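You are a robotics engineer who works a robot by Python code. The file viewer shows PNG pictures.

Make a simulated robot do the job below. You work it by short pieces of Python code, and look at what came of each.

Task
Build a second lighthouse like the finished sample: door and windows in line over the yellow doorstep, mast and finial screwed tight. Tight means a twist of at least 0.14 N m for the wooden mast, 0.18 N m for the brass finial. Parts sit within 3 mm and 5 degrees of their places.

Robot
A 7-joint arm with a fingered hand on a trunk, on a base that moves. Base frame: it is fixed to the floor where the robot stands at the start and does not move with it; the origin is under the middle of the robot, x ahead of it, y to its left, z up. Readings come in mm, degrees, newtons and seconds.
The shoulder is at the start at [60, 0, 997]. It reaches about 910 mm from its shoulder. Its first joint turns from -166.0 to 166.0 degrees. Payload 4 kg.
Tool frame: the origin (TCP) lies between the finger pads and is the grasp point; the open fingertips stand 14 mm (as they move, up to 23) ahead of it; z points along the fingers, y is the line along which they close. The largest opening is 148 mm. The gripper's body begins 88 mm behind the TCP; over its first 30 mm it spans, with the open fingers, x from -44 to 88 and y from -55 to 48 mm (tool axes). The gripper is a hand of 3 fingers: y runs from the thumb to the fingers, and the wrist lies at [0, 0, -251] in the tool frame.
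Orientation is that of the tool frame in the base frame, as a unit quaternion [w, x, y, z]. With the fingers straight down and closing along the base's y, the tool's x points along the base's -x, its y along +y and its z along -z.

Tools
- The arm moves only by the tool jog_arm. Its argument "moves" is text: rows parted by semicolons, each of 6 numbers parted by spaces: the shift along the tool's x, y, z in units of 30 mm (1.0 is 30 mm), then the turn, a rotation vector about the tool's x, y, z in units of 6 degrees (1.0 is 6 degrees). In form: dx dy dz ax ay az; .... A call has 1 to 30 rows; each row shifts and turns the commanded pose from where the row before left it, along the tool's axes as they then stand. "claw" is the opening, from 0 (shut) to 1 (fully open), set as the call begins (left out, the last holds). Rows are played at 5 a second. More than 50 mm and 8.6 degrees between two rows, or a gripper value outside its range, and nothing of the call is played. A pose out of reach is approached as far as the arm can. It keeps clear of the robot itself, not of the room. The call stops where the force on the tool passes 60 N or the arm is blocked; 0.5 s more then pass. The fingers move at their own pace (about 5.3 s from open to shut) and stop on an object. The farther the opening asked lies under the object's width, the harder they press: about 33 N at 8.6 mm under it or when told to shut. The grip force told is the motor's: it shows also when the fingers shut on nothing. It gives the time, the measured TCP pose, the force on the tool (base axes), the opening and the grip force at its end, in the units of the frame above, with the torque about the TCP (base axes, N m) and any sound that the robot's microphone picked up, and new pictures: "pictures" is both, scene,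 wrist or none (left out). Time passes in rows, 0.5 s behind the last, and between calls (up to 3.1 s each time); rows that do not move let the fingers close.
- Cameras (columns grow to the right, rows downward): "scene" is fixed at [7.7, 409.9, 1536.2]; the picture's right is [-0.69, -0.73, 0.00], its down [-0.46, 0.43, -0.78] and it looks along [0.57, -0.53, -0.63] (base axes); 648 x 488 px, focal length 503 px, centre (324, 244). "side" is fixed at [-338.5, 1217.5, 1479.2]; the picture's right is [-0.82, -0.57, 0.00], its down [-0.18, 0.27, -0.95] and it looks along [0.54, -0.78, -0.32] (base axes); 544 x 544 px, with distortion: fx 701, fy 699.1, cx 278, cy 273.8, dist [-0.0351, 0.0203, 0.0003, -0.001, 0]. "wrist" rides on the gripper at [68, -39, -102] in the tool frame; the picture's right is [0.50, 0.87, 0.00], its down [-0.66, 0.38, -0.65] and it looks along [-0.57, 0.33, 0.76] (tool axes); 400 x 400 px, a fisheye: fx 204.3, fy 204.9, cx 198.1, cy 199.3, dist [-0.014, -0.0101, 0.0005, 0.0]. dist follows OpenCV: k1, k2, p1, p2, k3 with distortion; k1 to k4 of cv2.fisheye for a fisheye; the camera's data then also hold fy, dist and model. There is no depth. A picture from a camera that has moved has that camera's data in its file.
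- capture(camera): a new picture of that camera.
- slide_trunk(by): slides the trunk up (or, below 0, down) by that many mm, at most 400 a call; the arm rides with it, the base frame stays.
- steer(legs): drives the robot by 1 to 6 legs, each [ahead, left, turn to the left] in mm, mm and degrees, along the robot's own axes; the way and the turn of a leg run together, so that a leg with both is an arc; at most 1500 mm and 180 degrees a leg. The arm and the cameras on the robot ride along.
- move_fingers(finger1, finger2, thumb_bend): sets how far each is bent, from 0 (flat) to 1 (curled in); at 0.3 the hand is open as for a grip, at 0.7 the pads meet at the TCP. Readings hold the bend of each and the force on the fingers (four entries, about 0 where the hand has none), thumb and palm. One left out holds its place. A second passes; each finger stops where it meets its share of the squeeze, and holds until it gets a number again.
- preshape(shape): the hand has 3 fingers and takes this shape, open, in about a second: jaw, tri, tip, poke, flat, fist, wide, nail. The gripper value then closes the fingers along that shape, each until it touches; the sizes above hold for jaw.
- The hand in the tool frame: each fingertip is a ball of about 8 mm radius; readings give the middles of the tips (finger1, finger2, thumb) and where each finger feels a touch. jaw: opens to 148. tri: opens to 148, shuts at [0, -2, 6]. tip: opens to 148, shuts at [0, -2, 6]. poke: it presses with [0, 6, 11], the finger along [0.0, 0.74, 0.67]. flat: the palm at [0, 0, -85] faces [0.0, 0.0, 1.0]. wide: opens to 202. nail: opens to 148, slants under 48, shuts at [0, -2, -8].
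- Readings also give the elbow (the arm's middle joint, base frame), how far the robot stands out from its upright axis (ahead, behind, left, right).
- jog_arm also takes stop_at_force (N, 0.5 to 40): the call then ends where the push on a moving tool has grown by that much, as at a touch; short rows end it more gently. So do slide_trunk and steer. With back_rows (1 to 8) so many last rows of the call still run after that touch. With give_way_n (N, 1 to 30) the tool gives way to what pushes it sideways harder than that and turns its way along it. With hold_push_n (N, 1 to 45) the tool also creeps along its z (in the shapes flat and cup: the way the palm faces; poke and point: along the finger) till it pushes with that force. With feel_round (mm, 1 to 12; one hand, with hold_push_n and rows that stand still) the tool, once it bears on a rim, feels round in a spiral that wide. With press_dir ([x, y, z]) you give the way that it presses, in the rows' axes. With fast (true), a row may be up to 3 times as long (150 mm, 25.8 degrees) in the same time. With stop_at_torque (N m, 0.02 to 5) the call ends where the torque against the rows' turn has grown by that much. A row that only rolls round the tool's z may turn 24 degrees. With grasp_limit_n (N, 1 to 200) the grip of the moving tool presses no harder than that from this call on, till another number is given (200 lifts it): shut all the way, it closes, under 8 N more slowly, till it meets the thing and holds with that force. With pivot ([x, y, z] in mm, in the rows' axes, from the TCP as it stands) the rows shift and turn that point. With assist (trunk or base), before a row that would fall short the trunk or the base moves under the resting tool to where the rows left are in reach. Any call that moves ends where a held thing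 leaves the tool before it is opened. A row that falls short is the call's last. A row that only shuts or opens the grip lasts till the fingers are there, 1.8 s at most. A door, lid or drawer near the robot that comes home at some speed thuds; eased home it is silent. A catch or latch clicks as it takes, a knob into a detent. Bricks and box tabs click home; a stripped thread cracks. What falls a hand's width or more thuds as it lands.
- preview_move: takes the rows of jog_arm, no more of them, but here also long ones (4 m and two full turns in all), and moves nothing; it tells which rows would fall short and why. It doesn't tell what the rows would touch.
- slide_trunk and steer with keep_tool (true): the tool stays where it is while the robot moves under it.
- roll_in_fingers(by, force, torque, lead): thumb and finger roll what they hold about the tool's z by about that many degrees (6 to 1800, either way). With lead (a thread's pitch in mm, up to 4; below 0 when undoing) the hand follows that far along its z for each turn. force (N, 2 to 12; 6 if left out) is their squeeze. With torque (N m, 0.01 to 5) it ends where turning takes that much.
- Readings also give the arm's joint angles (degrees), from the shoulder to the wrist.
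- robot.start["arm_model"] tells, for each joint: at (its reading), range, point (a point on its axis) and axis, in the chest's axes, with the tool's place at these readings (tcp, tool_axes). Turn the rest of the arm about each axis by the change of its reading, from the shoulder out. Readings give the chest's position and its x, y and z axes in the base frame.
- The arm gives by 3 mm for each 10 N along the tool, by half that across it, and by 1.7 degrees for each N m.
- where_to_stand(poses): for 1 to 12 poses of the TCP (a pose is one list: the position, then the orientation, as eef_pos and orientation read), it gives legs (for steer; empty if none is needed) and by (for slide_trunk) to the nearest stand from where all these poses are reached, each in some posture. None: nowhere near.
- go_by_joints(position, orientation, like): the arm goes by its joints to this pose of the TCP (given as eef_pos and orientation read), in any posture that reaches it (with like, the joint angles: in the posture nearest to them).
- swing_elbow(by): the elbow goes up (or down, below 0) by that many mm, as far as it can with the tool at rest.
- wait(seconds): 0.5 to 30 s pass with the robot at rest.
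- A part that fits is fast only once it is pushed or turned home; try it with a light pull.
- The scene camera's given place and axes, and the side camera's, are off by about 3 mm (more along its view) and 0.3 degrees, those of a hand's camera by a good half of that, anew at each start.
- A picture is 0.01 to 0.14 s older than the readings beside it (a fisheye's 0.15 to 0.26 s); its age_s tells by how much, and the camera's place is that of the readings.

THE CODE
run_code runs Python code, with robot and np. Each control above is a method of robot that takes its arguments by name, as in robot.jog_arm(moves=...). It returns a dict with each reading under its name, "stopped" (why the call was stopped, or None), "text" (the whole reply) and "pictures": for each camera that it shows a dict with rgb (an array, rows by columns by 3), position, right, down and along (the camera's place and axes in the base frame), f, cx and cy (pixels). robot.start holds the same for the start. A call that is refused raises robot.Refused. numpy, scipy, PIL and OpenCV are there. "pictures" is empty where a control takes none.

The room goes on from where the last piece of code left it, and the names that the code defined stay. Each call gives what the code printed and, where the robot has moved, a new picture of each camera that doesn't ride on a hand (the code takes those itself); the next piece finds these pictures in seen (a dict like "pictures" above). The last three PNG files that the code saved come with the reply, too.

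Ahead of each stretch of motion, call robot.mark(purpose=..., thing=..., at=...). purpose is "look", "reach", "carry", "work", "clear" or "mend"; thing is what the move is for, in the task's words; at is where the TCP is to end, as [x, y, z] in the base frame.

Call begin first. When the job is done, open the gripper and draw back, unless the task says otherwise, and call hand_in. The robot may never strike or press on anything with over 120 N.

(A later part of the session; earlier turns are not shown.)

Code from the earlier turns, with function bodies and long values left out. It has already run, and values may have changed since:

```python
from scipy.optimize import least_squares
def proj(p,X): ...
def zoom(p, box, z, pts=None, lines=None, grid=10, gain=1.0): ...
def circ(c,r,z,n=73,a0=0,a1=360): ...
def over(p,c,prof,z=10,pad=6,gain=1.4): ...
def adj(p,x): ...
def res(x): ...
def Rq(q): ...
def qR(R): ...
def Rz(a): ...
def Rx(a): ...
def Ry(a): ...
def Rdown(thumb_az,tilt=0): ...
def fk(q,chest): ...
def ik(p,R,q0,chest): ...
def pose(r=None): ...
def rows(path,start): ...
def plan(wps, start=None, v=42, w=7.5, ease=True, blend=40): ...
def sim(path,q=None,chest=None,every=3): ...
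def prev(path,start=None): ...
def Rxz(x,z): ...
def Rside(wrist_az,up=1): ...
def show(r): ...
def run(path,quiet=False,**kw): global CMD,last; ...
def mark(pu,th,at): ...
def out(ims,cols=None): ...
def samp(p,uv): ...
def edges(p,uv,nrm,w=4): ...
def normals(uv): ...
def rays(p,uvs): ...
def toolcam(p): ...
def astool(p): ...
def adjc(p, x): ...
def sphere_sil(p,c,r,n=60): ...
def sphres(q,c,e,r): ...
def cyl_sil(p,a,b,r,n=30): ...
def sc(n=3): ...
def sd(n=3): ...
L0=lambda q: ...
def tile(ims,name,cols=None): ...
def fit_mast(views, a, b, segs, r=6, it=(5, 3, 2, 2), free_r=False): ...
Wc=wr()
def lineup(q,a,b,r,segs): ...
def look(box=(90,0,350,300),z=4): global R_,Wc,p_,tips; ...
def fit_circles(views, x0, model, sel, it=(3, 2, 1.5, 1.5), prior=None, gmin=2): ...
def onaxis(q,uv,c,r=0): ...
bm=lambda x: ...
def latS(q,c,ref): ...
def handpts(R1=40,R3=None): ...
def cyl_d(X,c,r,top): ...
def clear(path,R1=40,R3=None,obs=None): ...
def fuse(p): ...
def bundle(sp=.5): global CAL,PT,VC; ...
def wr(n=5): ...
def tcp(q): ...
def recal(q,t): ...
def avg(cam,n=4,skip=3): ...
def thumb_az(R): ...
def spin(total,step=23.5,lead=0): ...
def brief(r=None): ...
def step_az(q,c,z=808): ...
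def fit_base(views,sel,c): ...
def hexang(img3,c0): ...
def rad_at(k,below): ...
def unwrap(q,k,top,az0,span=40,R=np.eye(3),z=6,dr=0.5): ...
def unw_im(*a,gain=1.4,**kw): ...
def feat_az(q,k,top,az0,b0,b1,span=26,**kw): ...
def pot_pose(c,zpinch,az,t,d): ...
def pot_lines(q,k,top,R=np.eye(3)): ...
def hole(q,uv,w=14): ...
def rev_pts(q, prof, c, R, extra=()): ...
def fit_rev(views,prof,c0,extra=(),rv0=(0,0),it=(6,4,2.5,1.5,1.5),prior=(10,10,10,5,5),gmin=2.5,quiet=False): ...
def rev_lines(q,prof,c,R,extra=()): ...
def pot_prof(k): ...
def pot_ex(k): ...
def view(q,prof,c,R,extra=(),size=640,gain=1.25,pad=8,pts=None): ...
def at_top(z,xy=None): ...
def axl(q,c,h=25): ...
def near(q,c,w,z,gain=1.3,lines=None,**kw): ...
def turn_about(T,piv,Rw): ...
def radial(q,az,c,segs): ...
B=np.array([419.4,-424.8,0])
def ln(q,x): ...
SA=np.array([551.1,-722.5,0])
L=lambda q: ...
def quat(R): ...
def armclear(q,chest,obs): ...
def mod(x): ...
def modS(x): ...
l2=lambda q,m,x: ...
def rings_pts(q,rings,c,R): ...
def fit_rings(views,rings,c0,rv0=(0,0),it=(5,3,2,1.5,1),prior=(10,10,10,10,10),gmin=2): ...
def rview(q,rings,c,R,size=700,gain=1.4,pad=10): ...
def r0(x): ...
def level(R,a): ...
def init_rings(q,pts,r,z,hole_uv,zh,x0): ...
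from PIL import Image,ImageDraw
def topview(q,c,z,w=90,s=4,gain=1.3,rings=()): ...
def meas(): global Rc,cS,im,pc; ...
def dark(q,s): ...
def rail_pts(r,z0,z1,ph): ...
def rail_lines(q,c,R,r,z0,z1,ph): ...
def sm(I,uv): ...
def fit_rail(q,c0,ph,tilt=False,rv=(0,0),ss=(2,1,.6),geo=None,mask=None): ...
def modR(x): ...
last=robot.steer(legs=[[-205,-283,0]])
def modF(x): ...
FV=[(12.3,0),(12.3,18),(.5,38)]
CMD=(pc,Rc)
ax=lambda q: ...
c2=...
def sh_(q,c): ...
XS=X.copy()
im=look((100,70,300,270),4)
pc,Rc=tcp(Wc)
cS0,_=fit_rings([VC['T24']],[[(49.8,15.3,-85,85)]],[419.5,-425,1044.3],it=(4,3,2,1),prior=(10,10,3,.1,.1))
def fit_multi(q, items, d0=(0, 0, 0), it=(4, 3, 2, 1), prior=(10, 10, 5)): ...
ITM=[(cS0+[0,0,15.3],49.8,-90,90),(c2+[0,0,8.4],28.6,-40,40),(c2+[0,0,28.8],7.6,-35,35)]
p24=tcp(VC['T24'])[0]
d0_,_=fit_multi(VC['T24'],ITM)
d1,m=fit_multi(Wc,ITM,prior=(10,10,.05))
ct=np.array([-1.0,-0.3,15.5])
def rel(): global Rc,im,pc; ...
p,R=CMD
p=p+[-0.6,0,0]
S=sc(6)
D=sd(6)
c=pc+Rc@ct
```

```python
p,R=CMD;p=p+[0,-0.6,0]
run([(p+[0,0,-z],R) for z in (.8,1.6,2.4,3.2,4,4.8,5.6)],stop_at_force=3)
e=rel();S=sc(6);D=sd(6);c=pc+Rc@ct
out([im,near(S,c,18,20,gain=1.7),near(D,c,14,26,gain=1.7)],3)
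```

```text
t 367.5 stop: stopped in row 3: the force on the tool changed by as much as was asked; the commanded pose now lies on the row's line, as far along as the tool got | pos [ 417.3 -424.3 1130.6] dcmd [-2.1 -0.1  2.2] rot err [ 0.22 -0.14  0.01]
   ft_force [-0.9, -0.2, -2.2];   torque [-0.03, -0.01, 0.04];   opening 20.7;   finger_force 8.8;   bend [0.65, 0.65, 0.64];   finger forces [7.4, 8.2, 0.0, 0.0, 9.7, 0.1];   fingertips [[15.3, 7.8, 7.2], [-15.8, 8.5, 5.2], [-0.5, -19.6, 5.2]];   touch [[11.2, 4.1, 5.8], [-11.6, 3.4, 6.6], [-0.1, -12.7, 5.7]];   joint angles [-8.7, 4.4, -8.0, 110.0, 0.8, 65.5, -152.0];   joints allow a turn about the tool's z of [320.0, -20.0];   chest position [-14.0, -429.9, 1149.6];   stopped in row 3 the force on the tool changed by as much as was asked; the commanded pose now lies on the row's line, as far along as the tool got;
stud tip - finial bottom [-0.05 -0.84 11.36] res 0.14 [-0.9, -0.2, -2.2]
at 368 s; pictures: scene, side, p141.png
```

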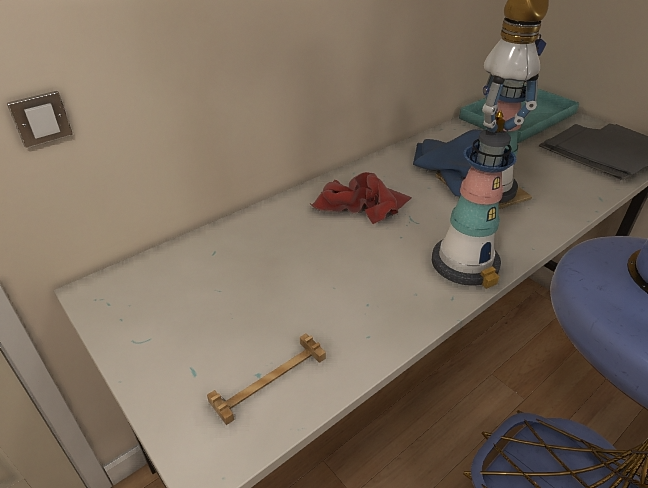

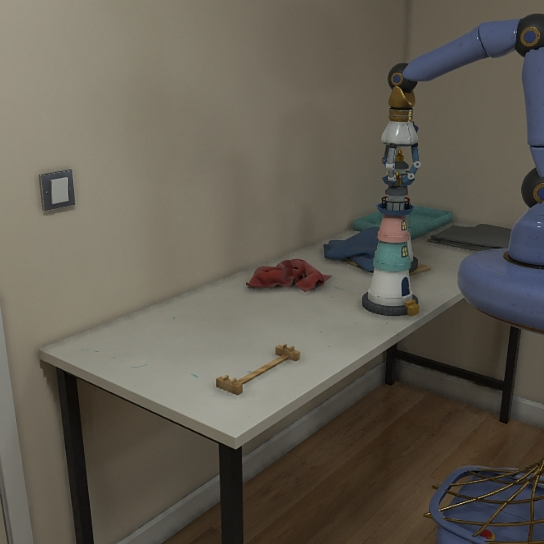

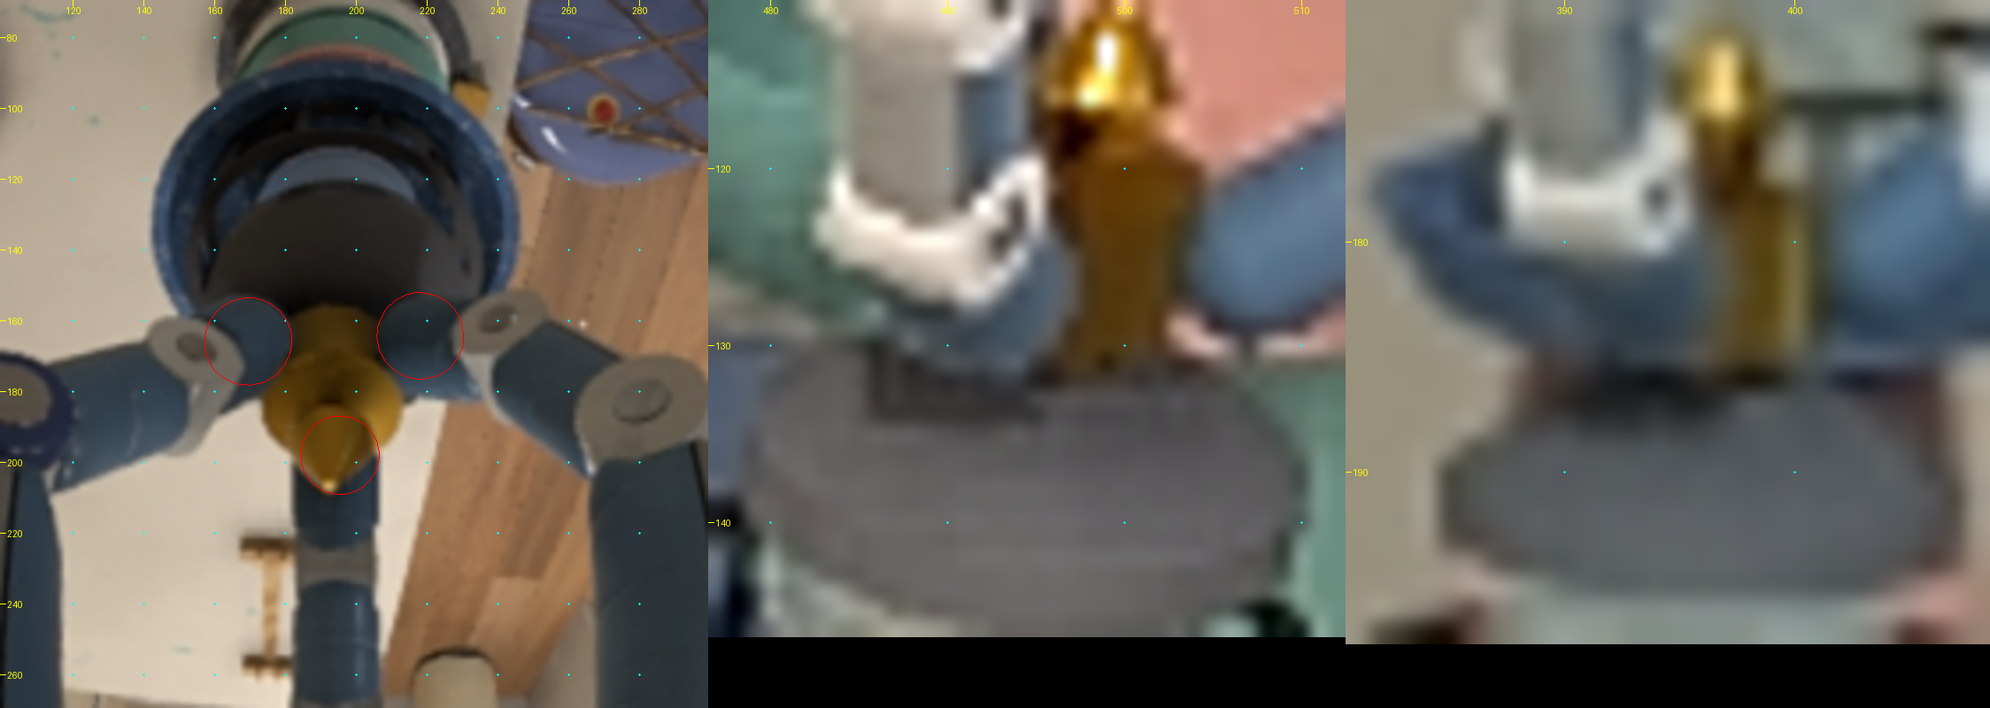

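```python
mark('work','brass finial',pose()[0]-[0,0,2.5])
p,R=CMD
sv=CMD;CMD=(p+[0,-0.2,-1.0],R);path=spin(315,15,1.0);CMD=sv
run(path,quiet=True,stop_at_torque=0.11);brief();print(last['joint angles'],last['text'][-200:])
im=look((100,40,300,270),4);pc,Rc=tcp(Wc);S=sc(6);D=sd(6);c=pc+Rc@ct;print(c)
out([im,near(S,c,18,20,gain=1.7),near(D,c,14,26,gain=1.7)],3)
```

```text
az 17.2 z 1128.9 F [-1.5, -0.5, -2.8] tq [-0.03, -0.01, 0.04] ff [6.9, 8.3, 9.5] c [ 0.1 -0.1  6.5] phi [-2. -1.  1.]  
[-19.1, 4.8, -19.2, 110.0, 2.0, 65.4, 161.6]  y, heading: [-13.4, -428.4, -0.3]
stands out: [515.0, 319.0, 320.0, 319.0]
chest position: [-14.0, -429.9, 1149.7]
chest axes: [[1.0, -0.0051, -0.0001], [0.0051, 1.0, -0.0001], [0.0001, 0.0001, 1.0]]
[ 418.84 -424.08 1114.61]
at 372 s; pictures: scene, side, p142.png
```

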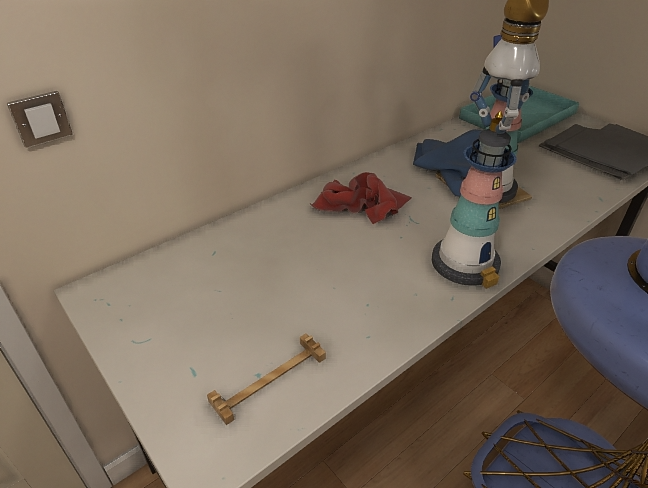

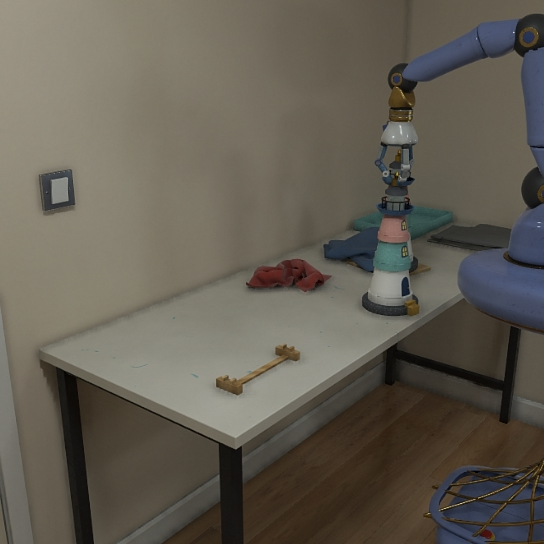

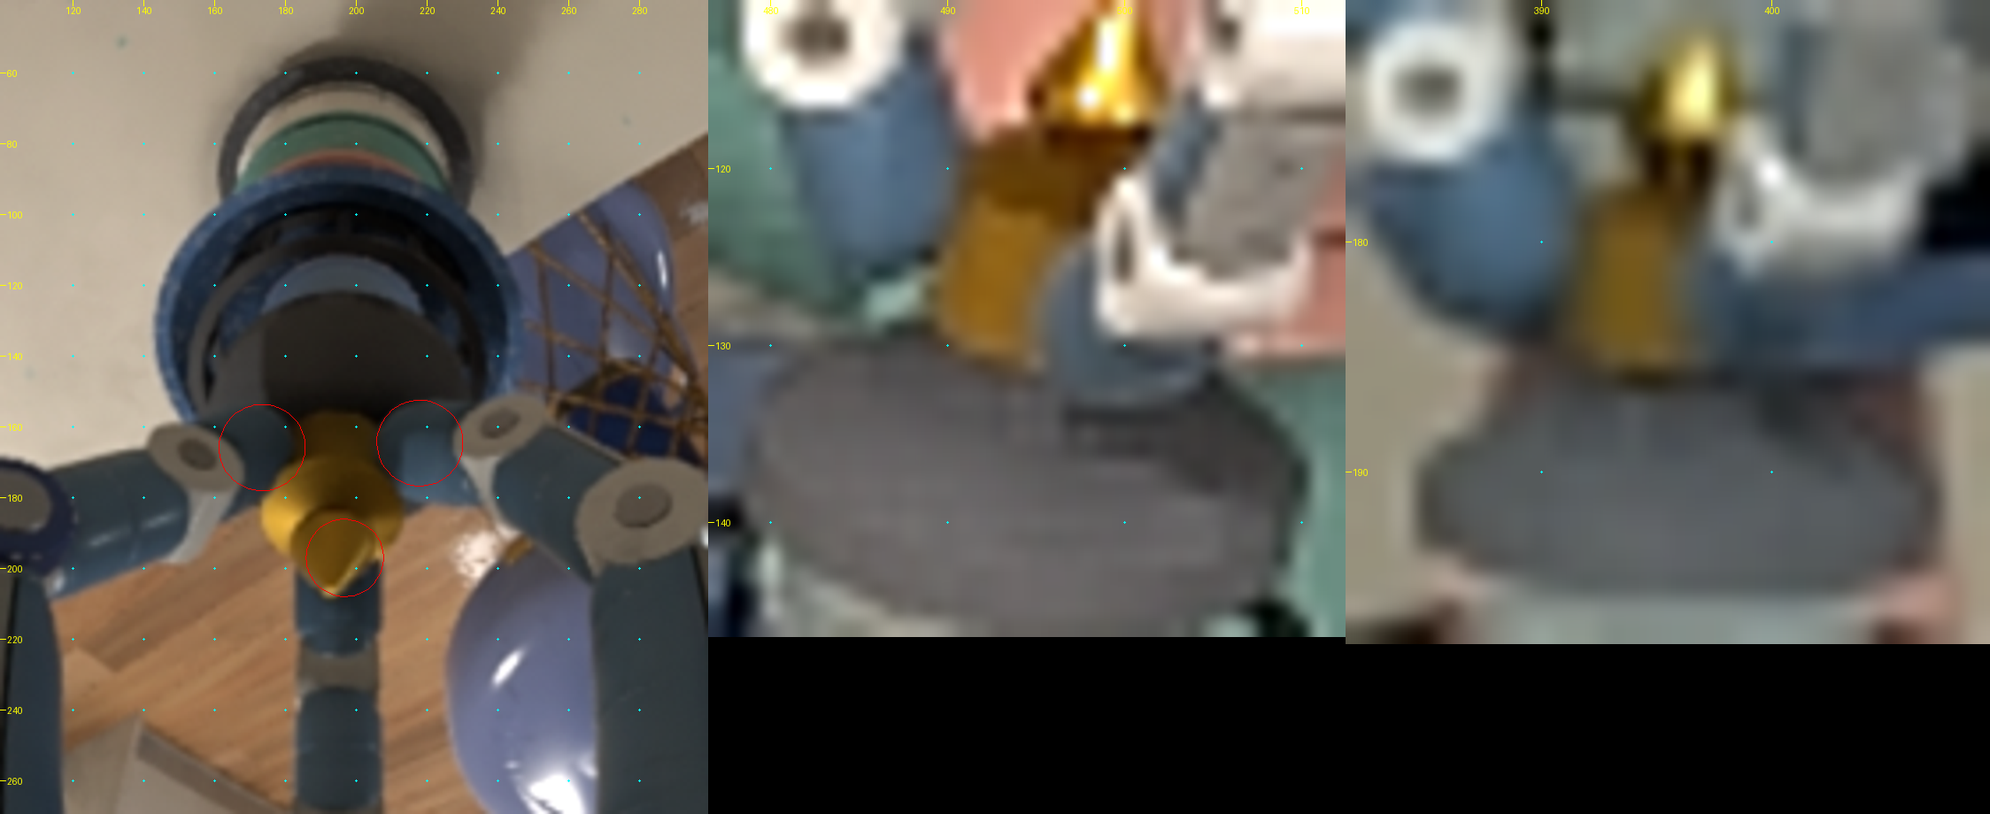

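```python
p,R=CMD
run([CMD]+spin(-264,22),quiet=True,claw=0.2);brief()
im0=look((130,110,260,240),6);pc,Rc=tcp(Wc)
cf,_=fit_rings([Wc],[[(28.6,8.4,-42,42),(28.6,16.2,100,150),(28.6,16.2,210,260),(49.8,15.3-42,-80,80)]],[418.5,-424.8,1086.3],it=(4,3,2,1),prior=(5,5,5,.1,.1))
print('roof axis in tool',(cf+[0.4,1.0,28.8]-pc)@Rc, (cf+[0.4,1.0,28.8]-(pc+Rc@ct)))
S=sc(6);D=sd(6);c=pc+Rc@ct
out([im0,rview(Wc,FV,c,np.eye(3),gain=1.7,pad=14),near(D,c,14,26,gain=1.7)],3)
```

```text
az -78.5 z 1130.9 F [0.1, -0.2, 0.3] tq [-0.04, 0.02, 0.03] ff [0.0, 0.1, 0.0] c [ 0.6 -0.2  5.7] phi [0. 0. 1.]  
pose [ 420.03 -423.44 1085.43   -0.02   -0.01] n 47 med px 0.17
roof axis in tool [-2.62  1.13 17.72] [ 1.31  1.74 -2.21]
at 376 s; pictures: scene, side, p143.png
```

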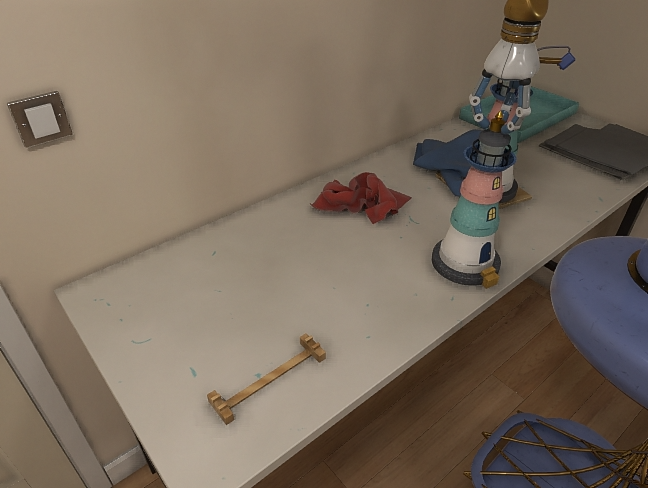

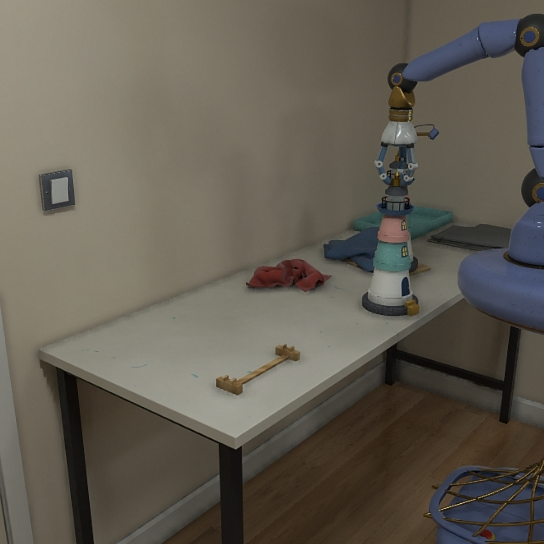

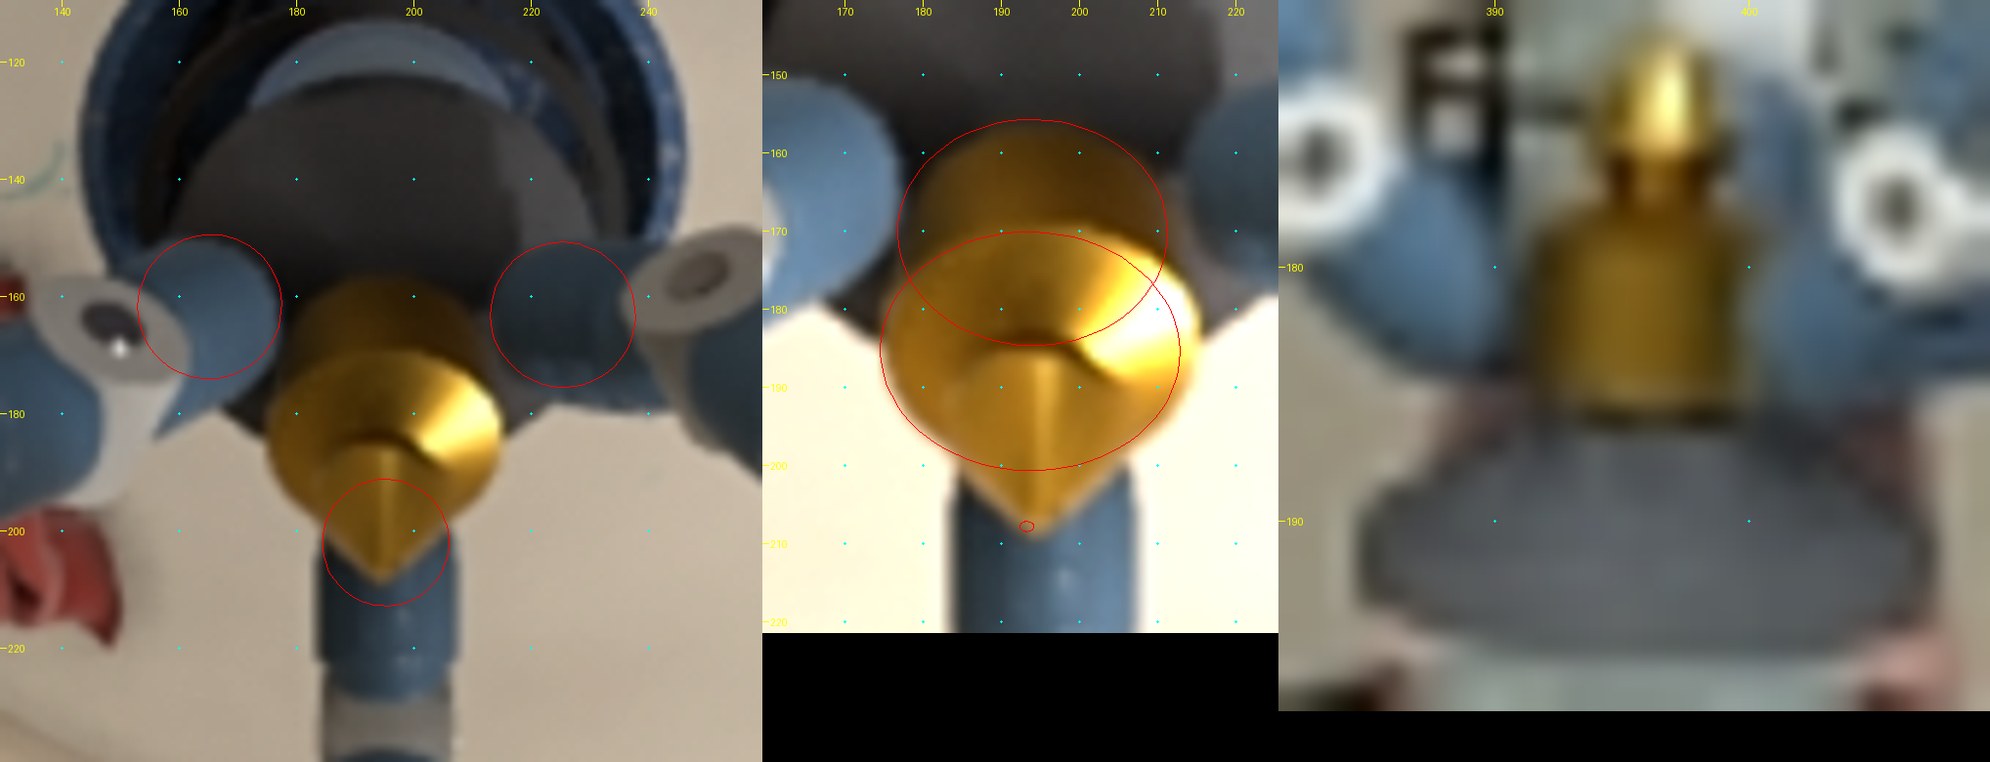

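```python
p,R=CMD;G=(p+R@[0.1,0.6,0.5],R)
run([G]*5,quiet=True,claw=0.0,grasp_limit_n=16);brief()
run(spin(264,9,1.5),quiet=True,stop_at_torque=0.1);brief();print(last['joint angles'])
im=look((100,40,300,270),4);pc,Rc=tcp(Wc);S=sc(6);D=sd(6);c=pc+Rc@ct;print(c)
out([im,near(S,B+[0,0,960],100,4),near(D,c,14,26,gain=1.7)],3)
```

```text
az -78.7 z 1129.5 F [2.2, -1.7, 0.5] tq [-0.03, -0.02, 0.01] ff [8.3, 9.7, 11.7] c [-0.4  0.8  5.4] phi [-1. -1.  1.]  
az 17.2 z 1129.9 F [-0.3, -1.2, 0.0] tq [-0.02, -0.03, -0.01] ff [13.3, 13.7, 16.0] c [0.2 0.1 5.5] phi [-1. -0. -1.]  
[-15.0, 4.4, -14.7, 110.4, 1.4, 64.9, 162.3]
[ 418.68 -422.64 1114.3 ]
at 384 s; pictures: scene, side, p144.png
```

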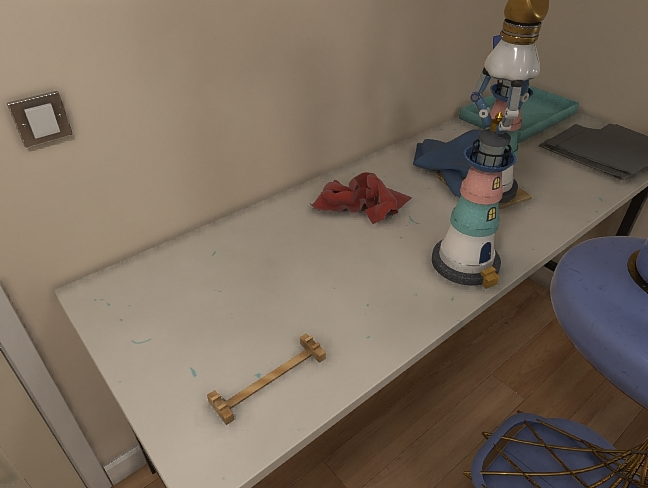

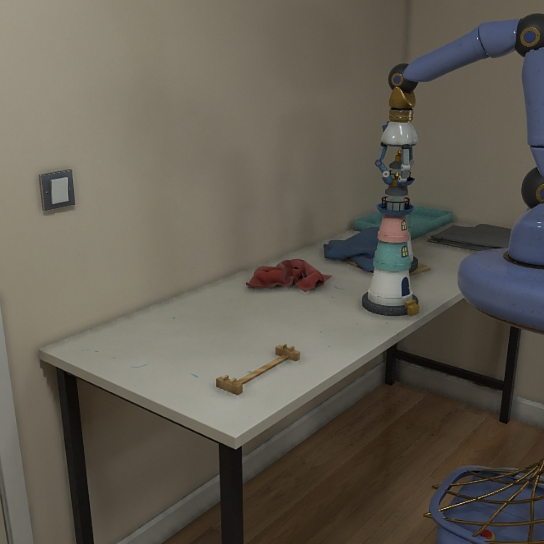

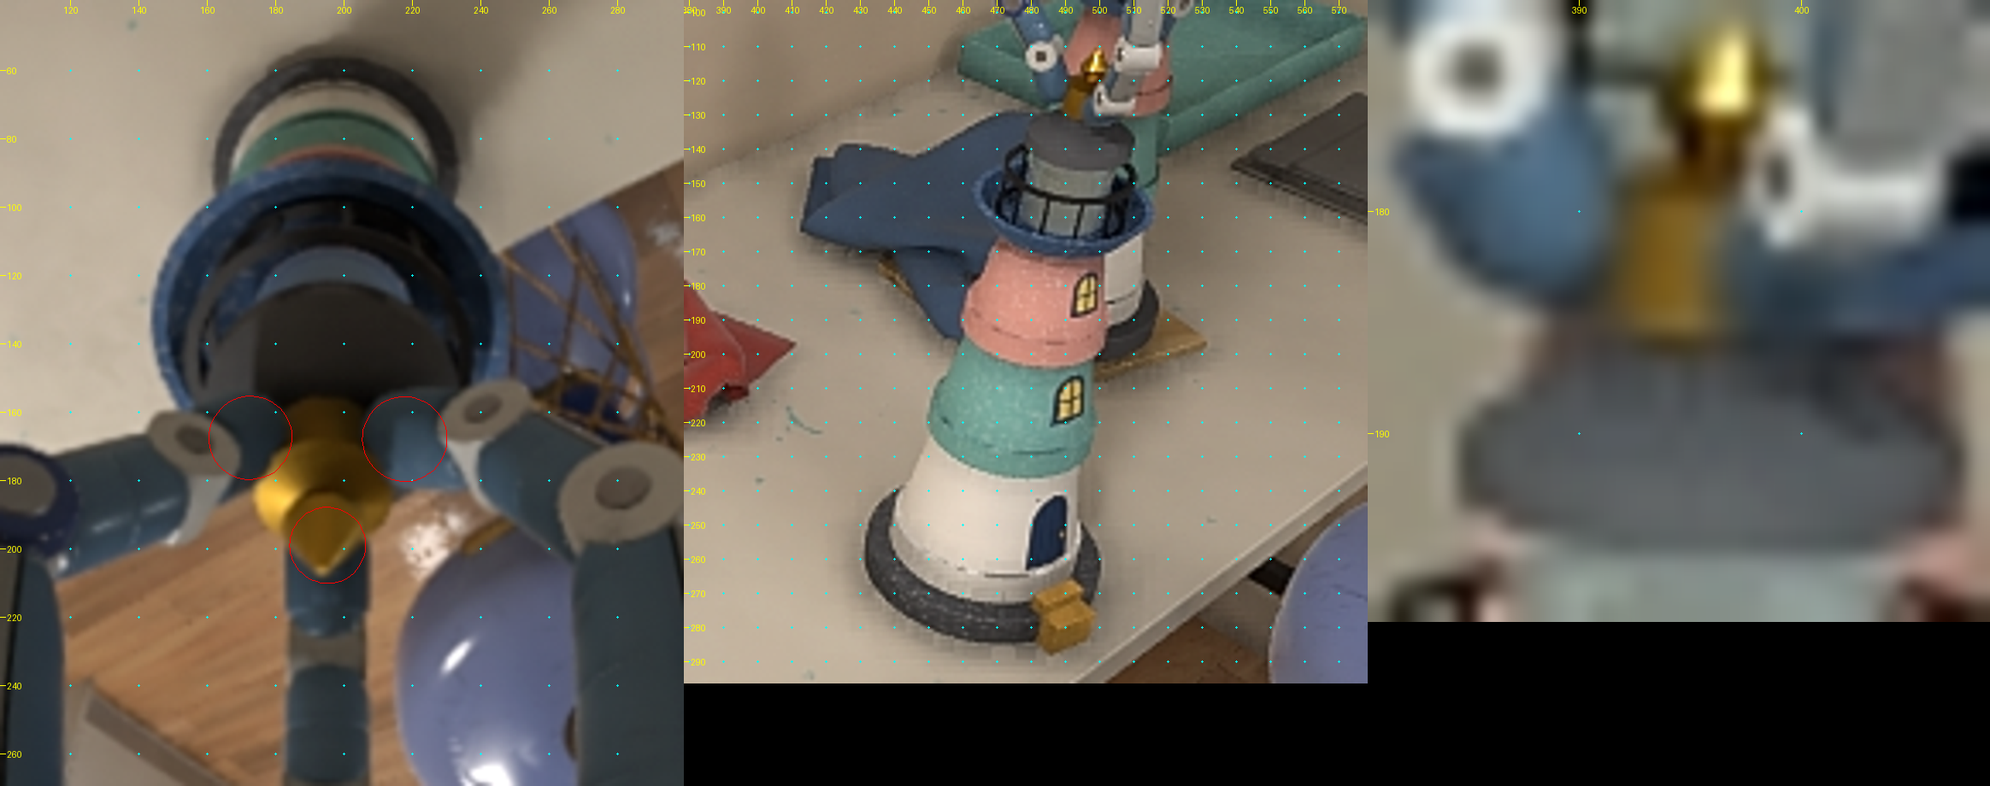

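```python
run([CMD]+spin(-300,23.1),quiet=True,claw=0.2);brief()
im0=look((130,110,260,240),6);pc,Rc=tcp(Wc)
D=sd(6);c=pc+Rc@ct
out([im0,rview(Wc,FV,c,np.eye(3),gain=1.5,pad=14),near(D,c,14,26,gain=1.7)],3)
```

```text
az -42.6 z 1131.2 F [0.0, -1.6, -0.2] tq [0.03, -0.01, -0.01] ff [0.0, 0.0, 0.1] c [ 0.3 -0.3  5.7] phi [-2. -0. -1.]
at 388 s; pictures: scene, side, p145.png
```

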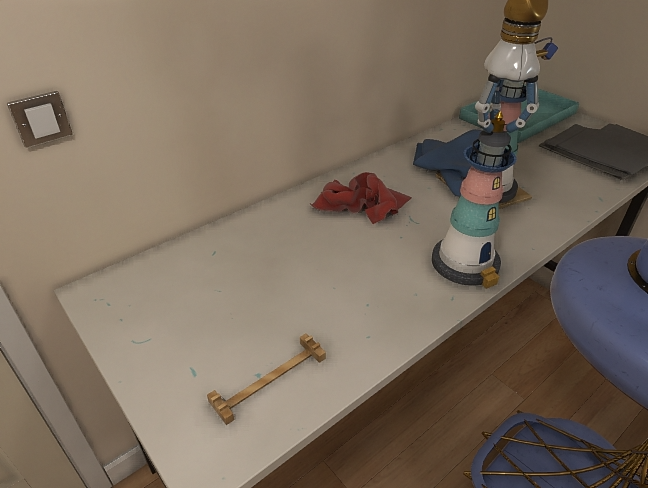

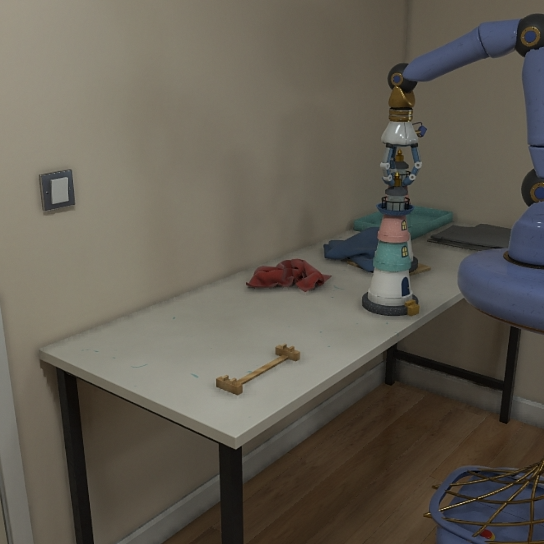

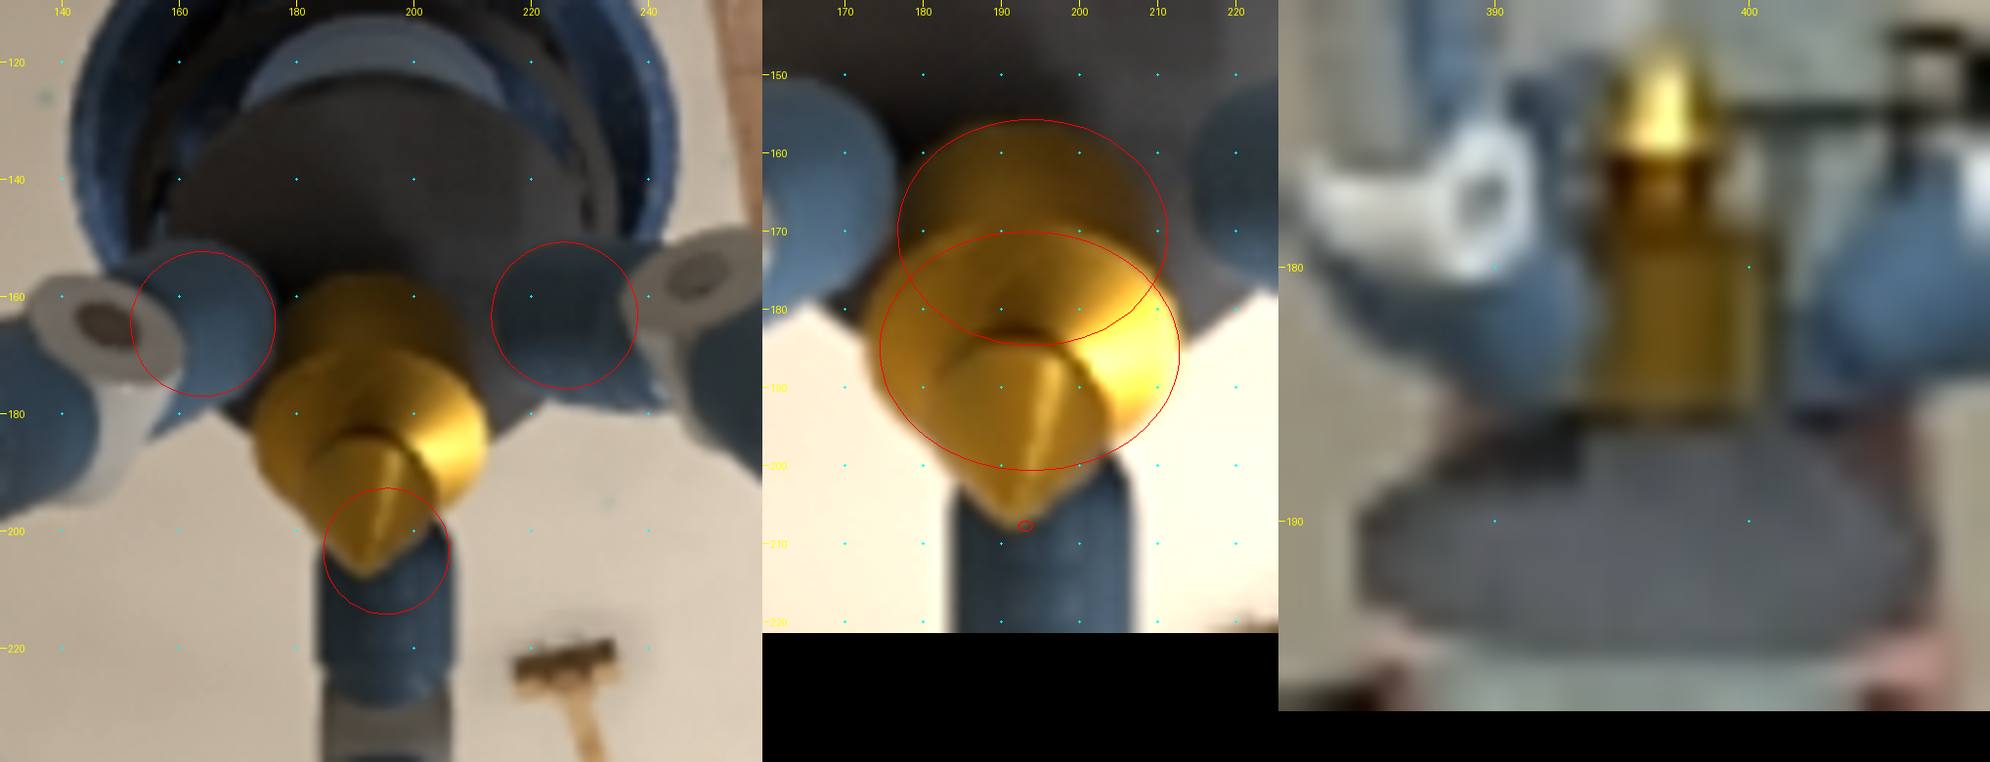

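```python
p,R=CMD;G=(p+R@[-0.3,-0.6,0.2],R)
run([G]*5,quiet=True,claw=0.0,grasp_limit_n=18);brief()
run(spin(300,10,1.25),quiet=True,stop_at_torque=0.1);brief();print(last['joint angles'])
im=look((100,40,300,270),4);pc,Rc=tcp(Wc);S=sc(6);D=sd(6);c=pc+Rc@ct;print(c)
out([im,near(S,B+[0,0,960],100,4),near(D,c,14,26,gain=1.7)],3)
```

```text
az -43.1 z 1129.9 F [1.0, -0.8, 0.5] tq [-0.01, 0.0, -0.02] ff [14.7, 15.2, 15.5] c [-0.  -0.5  5. ] phi [-0. -3. -0.]  
az 16.8 z 1129.7 F [2.5, -0.4, -0.6] tq [-0.02, 0.02, 0.05] ff [16.1, 17.9, 14.6] c [-0.4  0.9  5.2] phi [-0. -2.  1.]  
[-12.3, 4.7, -12.1, 110.0, 1.4, 65.3, 162.6]
[ 419.52 -424.51 1114.41]
at 396 s; pictures: scene, side, p146.png
```

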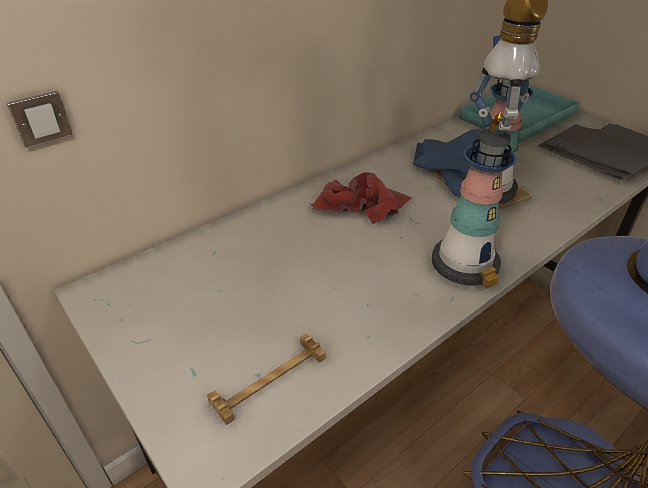

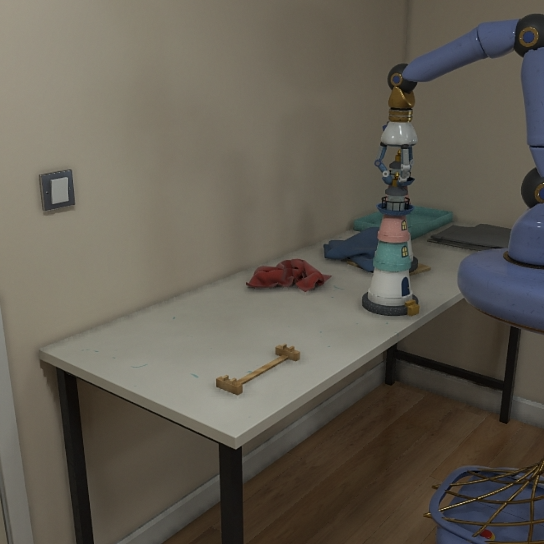

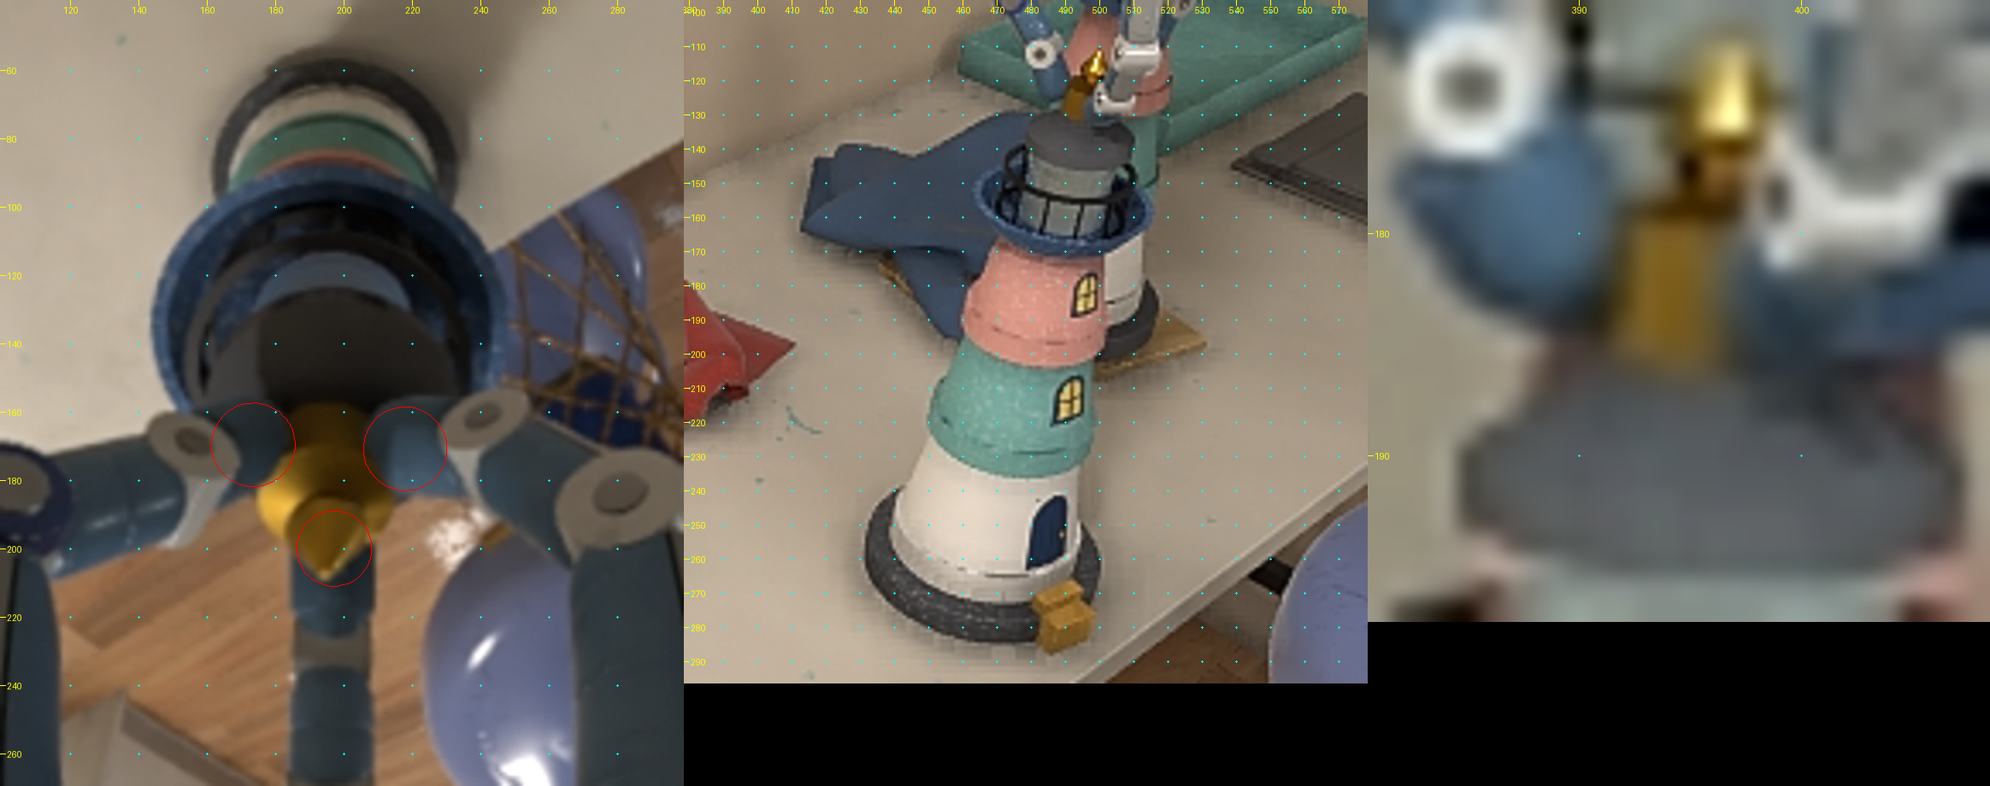

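```python
def front(q,c,z0,w=40,h=85,s=8,gain=1.8):
    d=q['position']-c;d[2]=0;d/=np.linalg.norm(d);r=np.array([-d[1],d[0],0]);U,Z=np.meshgrid(np.arange(-w*s,w*s)/s,z0+h-np.arange(0,(h+20)*s)/s)
    P_=np.r_[c[:2],0]+U[...,None]*r+Z[...,None]*[0,0,1];a=samp(q,proj(q,P_.reshape(-1,3)).reshape(*U.shape,2));im=Image.fromarray(np.clip(a*gain,0,255).astype(np.uint8));dr=ImageDraw.Draw(im)
    for z in range(-10,h,10):dr.line([0,(h-z)*s,30,(h-z)*s],fill='yellow');dr.text((32,(h-z)*s-5),str(z),fill='yellow');dr.line([w*s+130,(h-z)*s,w*s+150,(h-z)*s],fill='cyan')
    return im
out([front(VC['D'],SA,1097.8),front(D,np.array([419,-424.5,0]),1086.3),front(VC['T4'],SA,1097.8),front(VC['S'],SA,1097.8),front(S,np.array([419,-424.5,0]),1086.3)],3)
```

```text
at 396 s; pictures: p147.png
```

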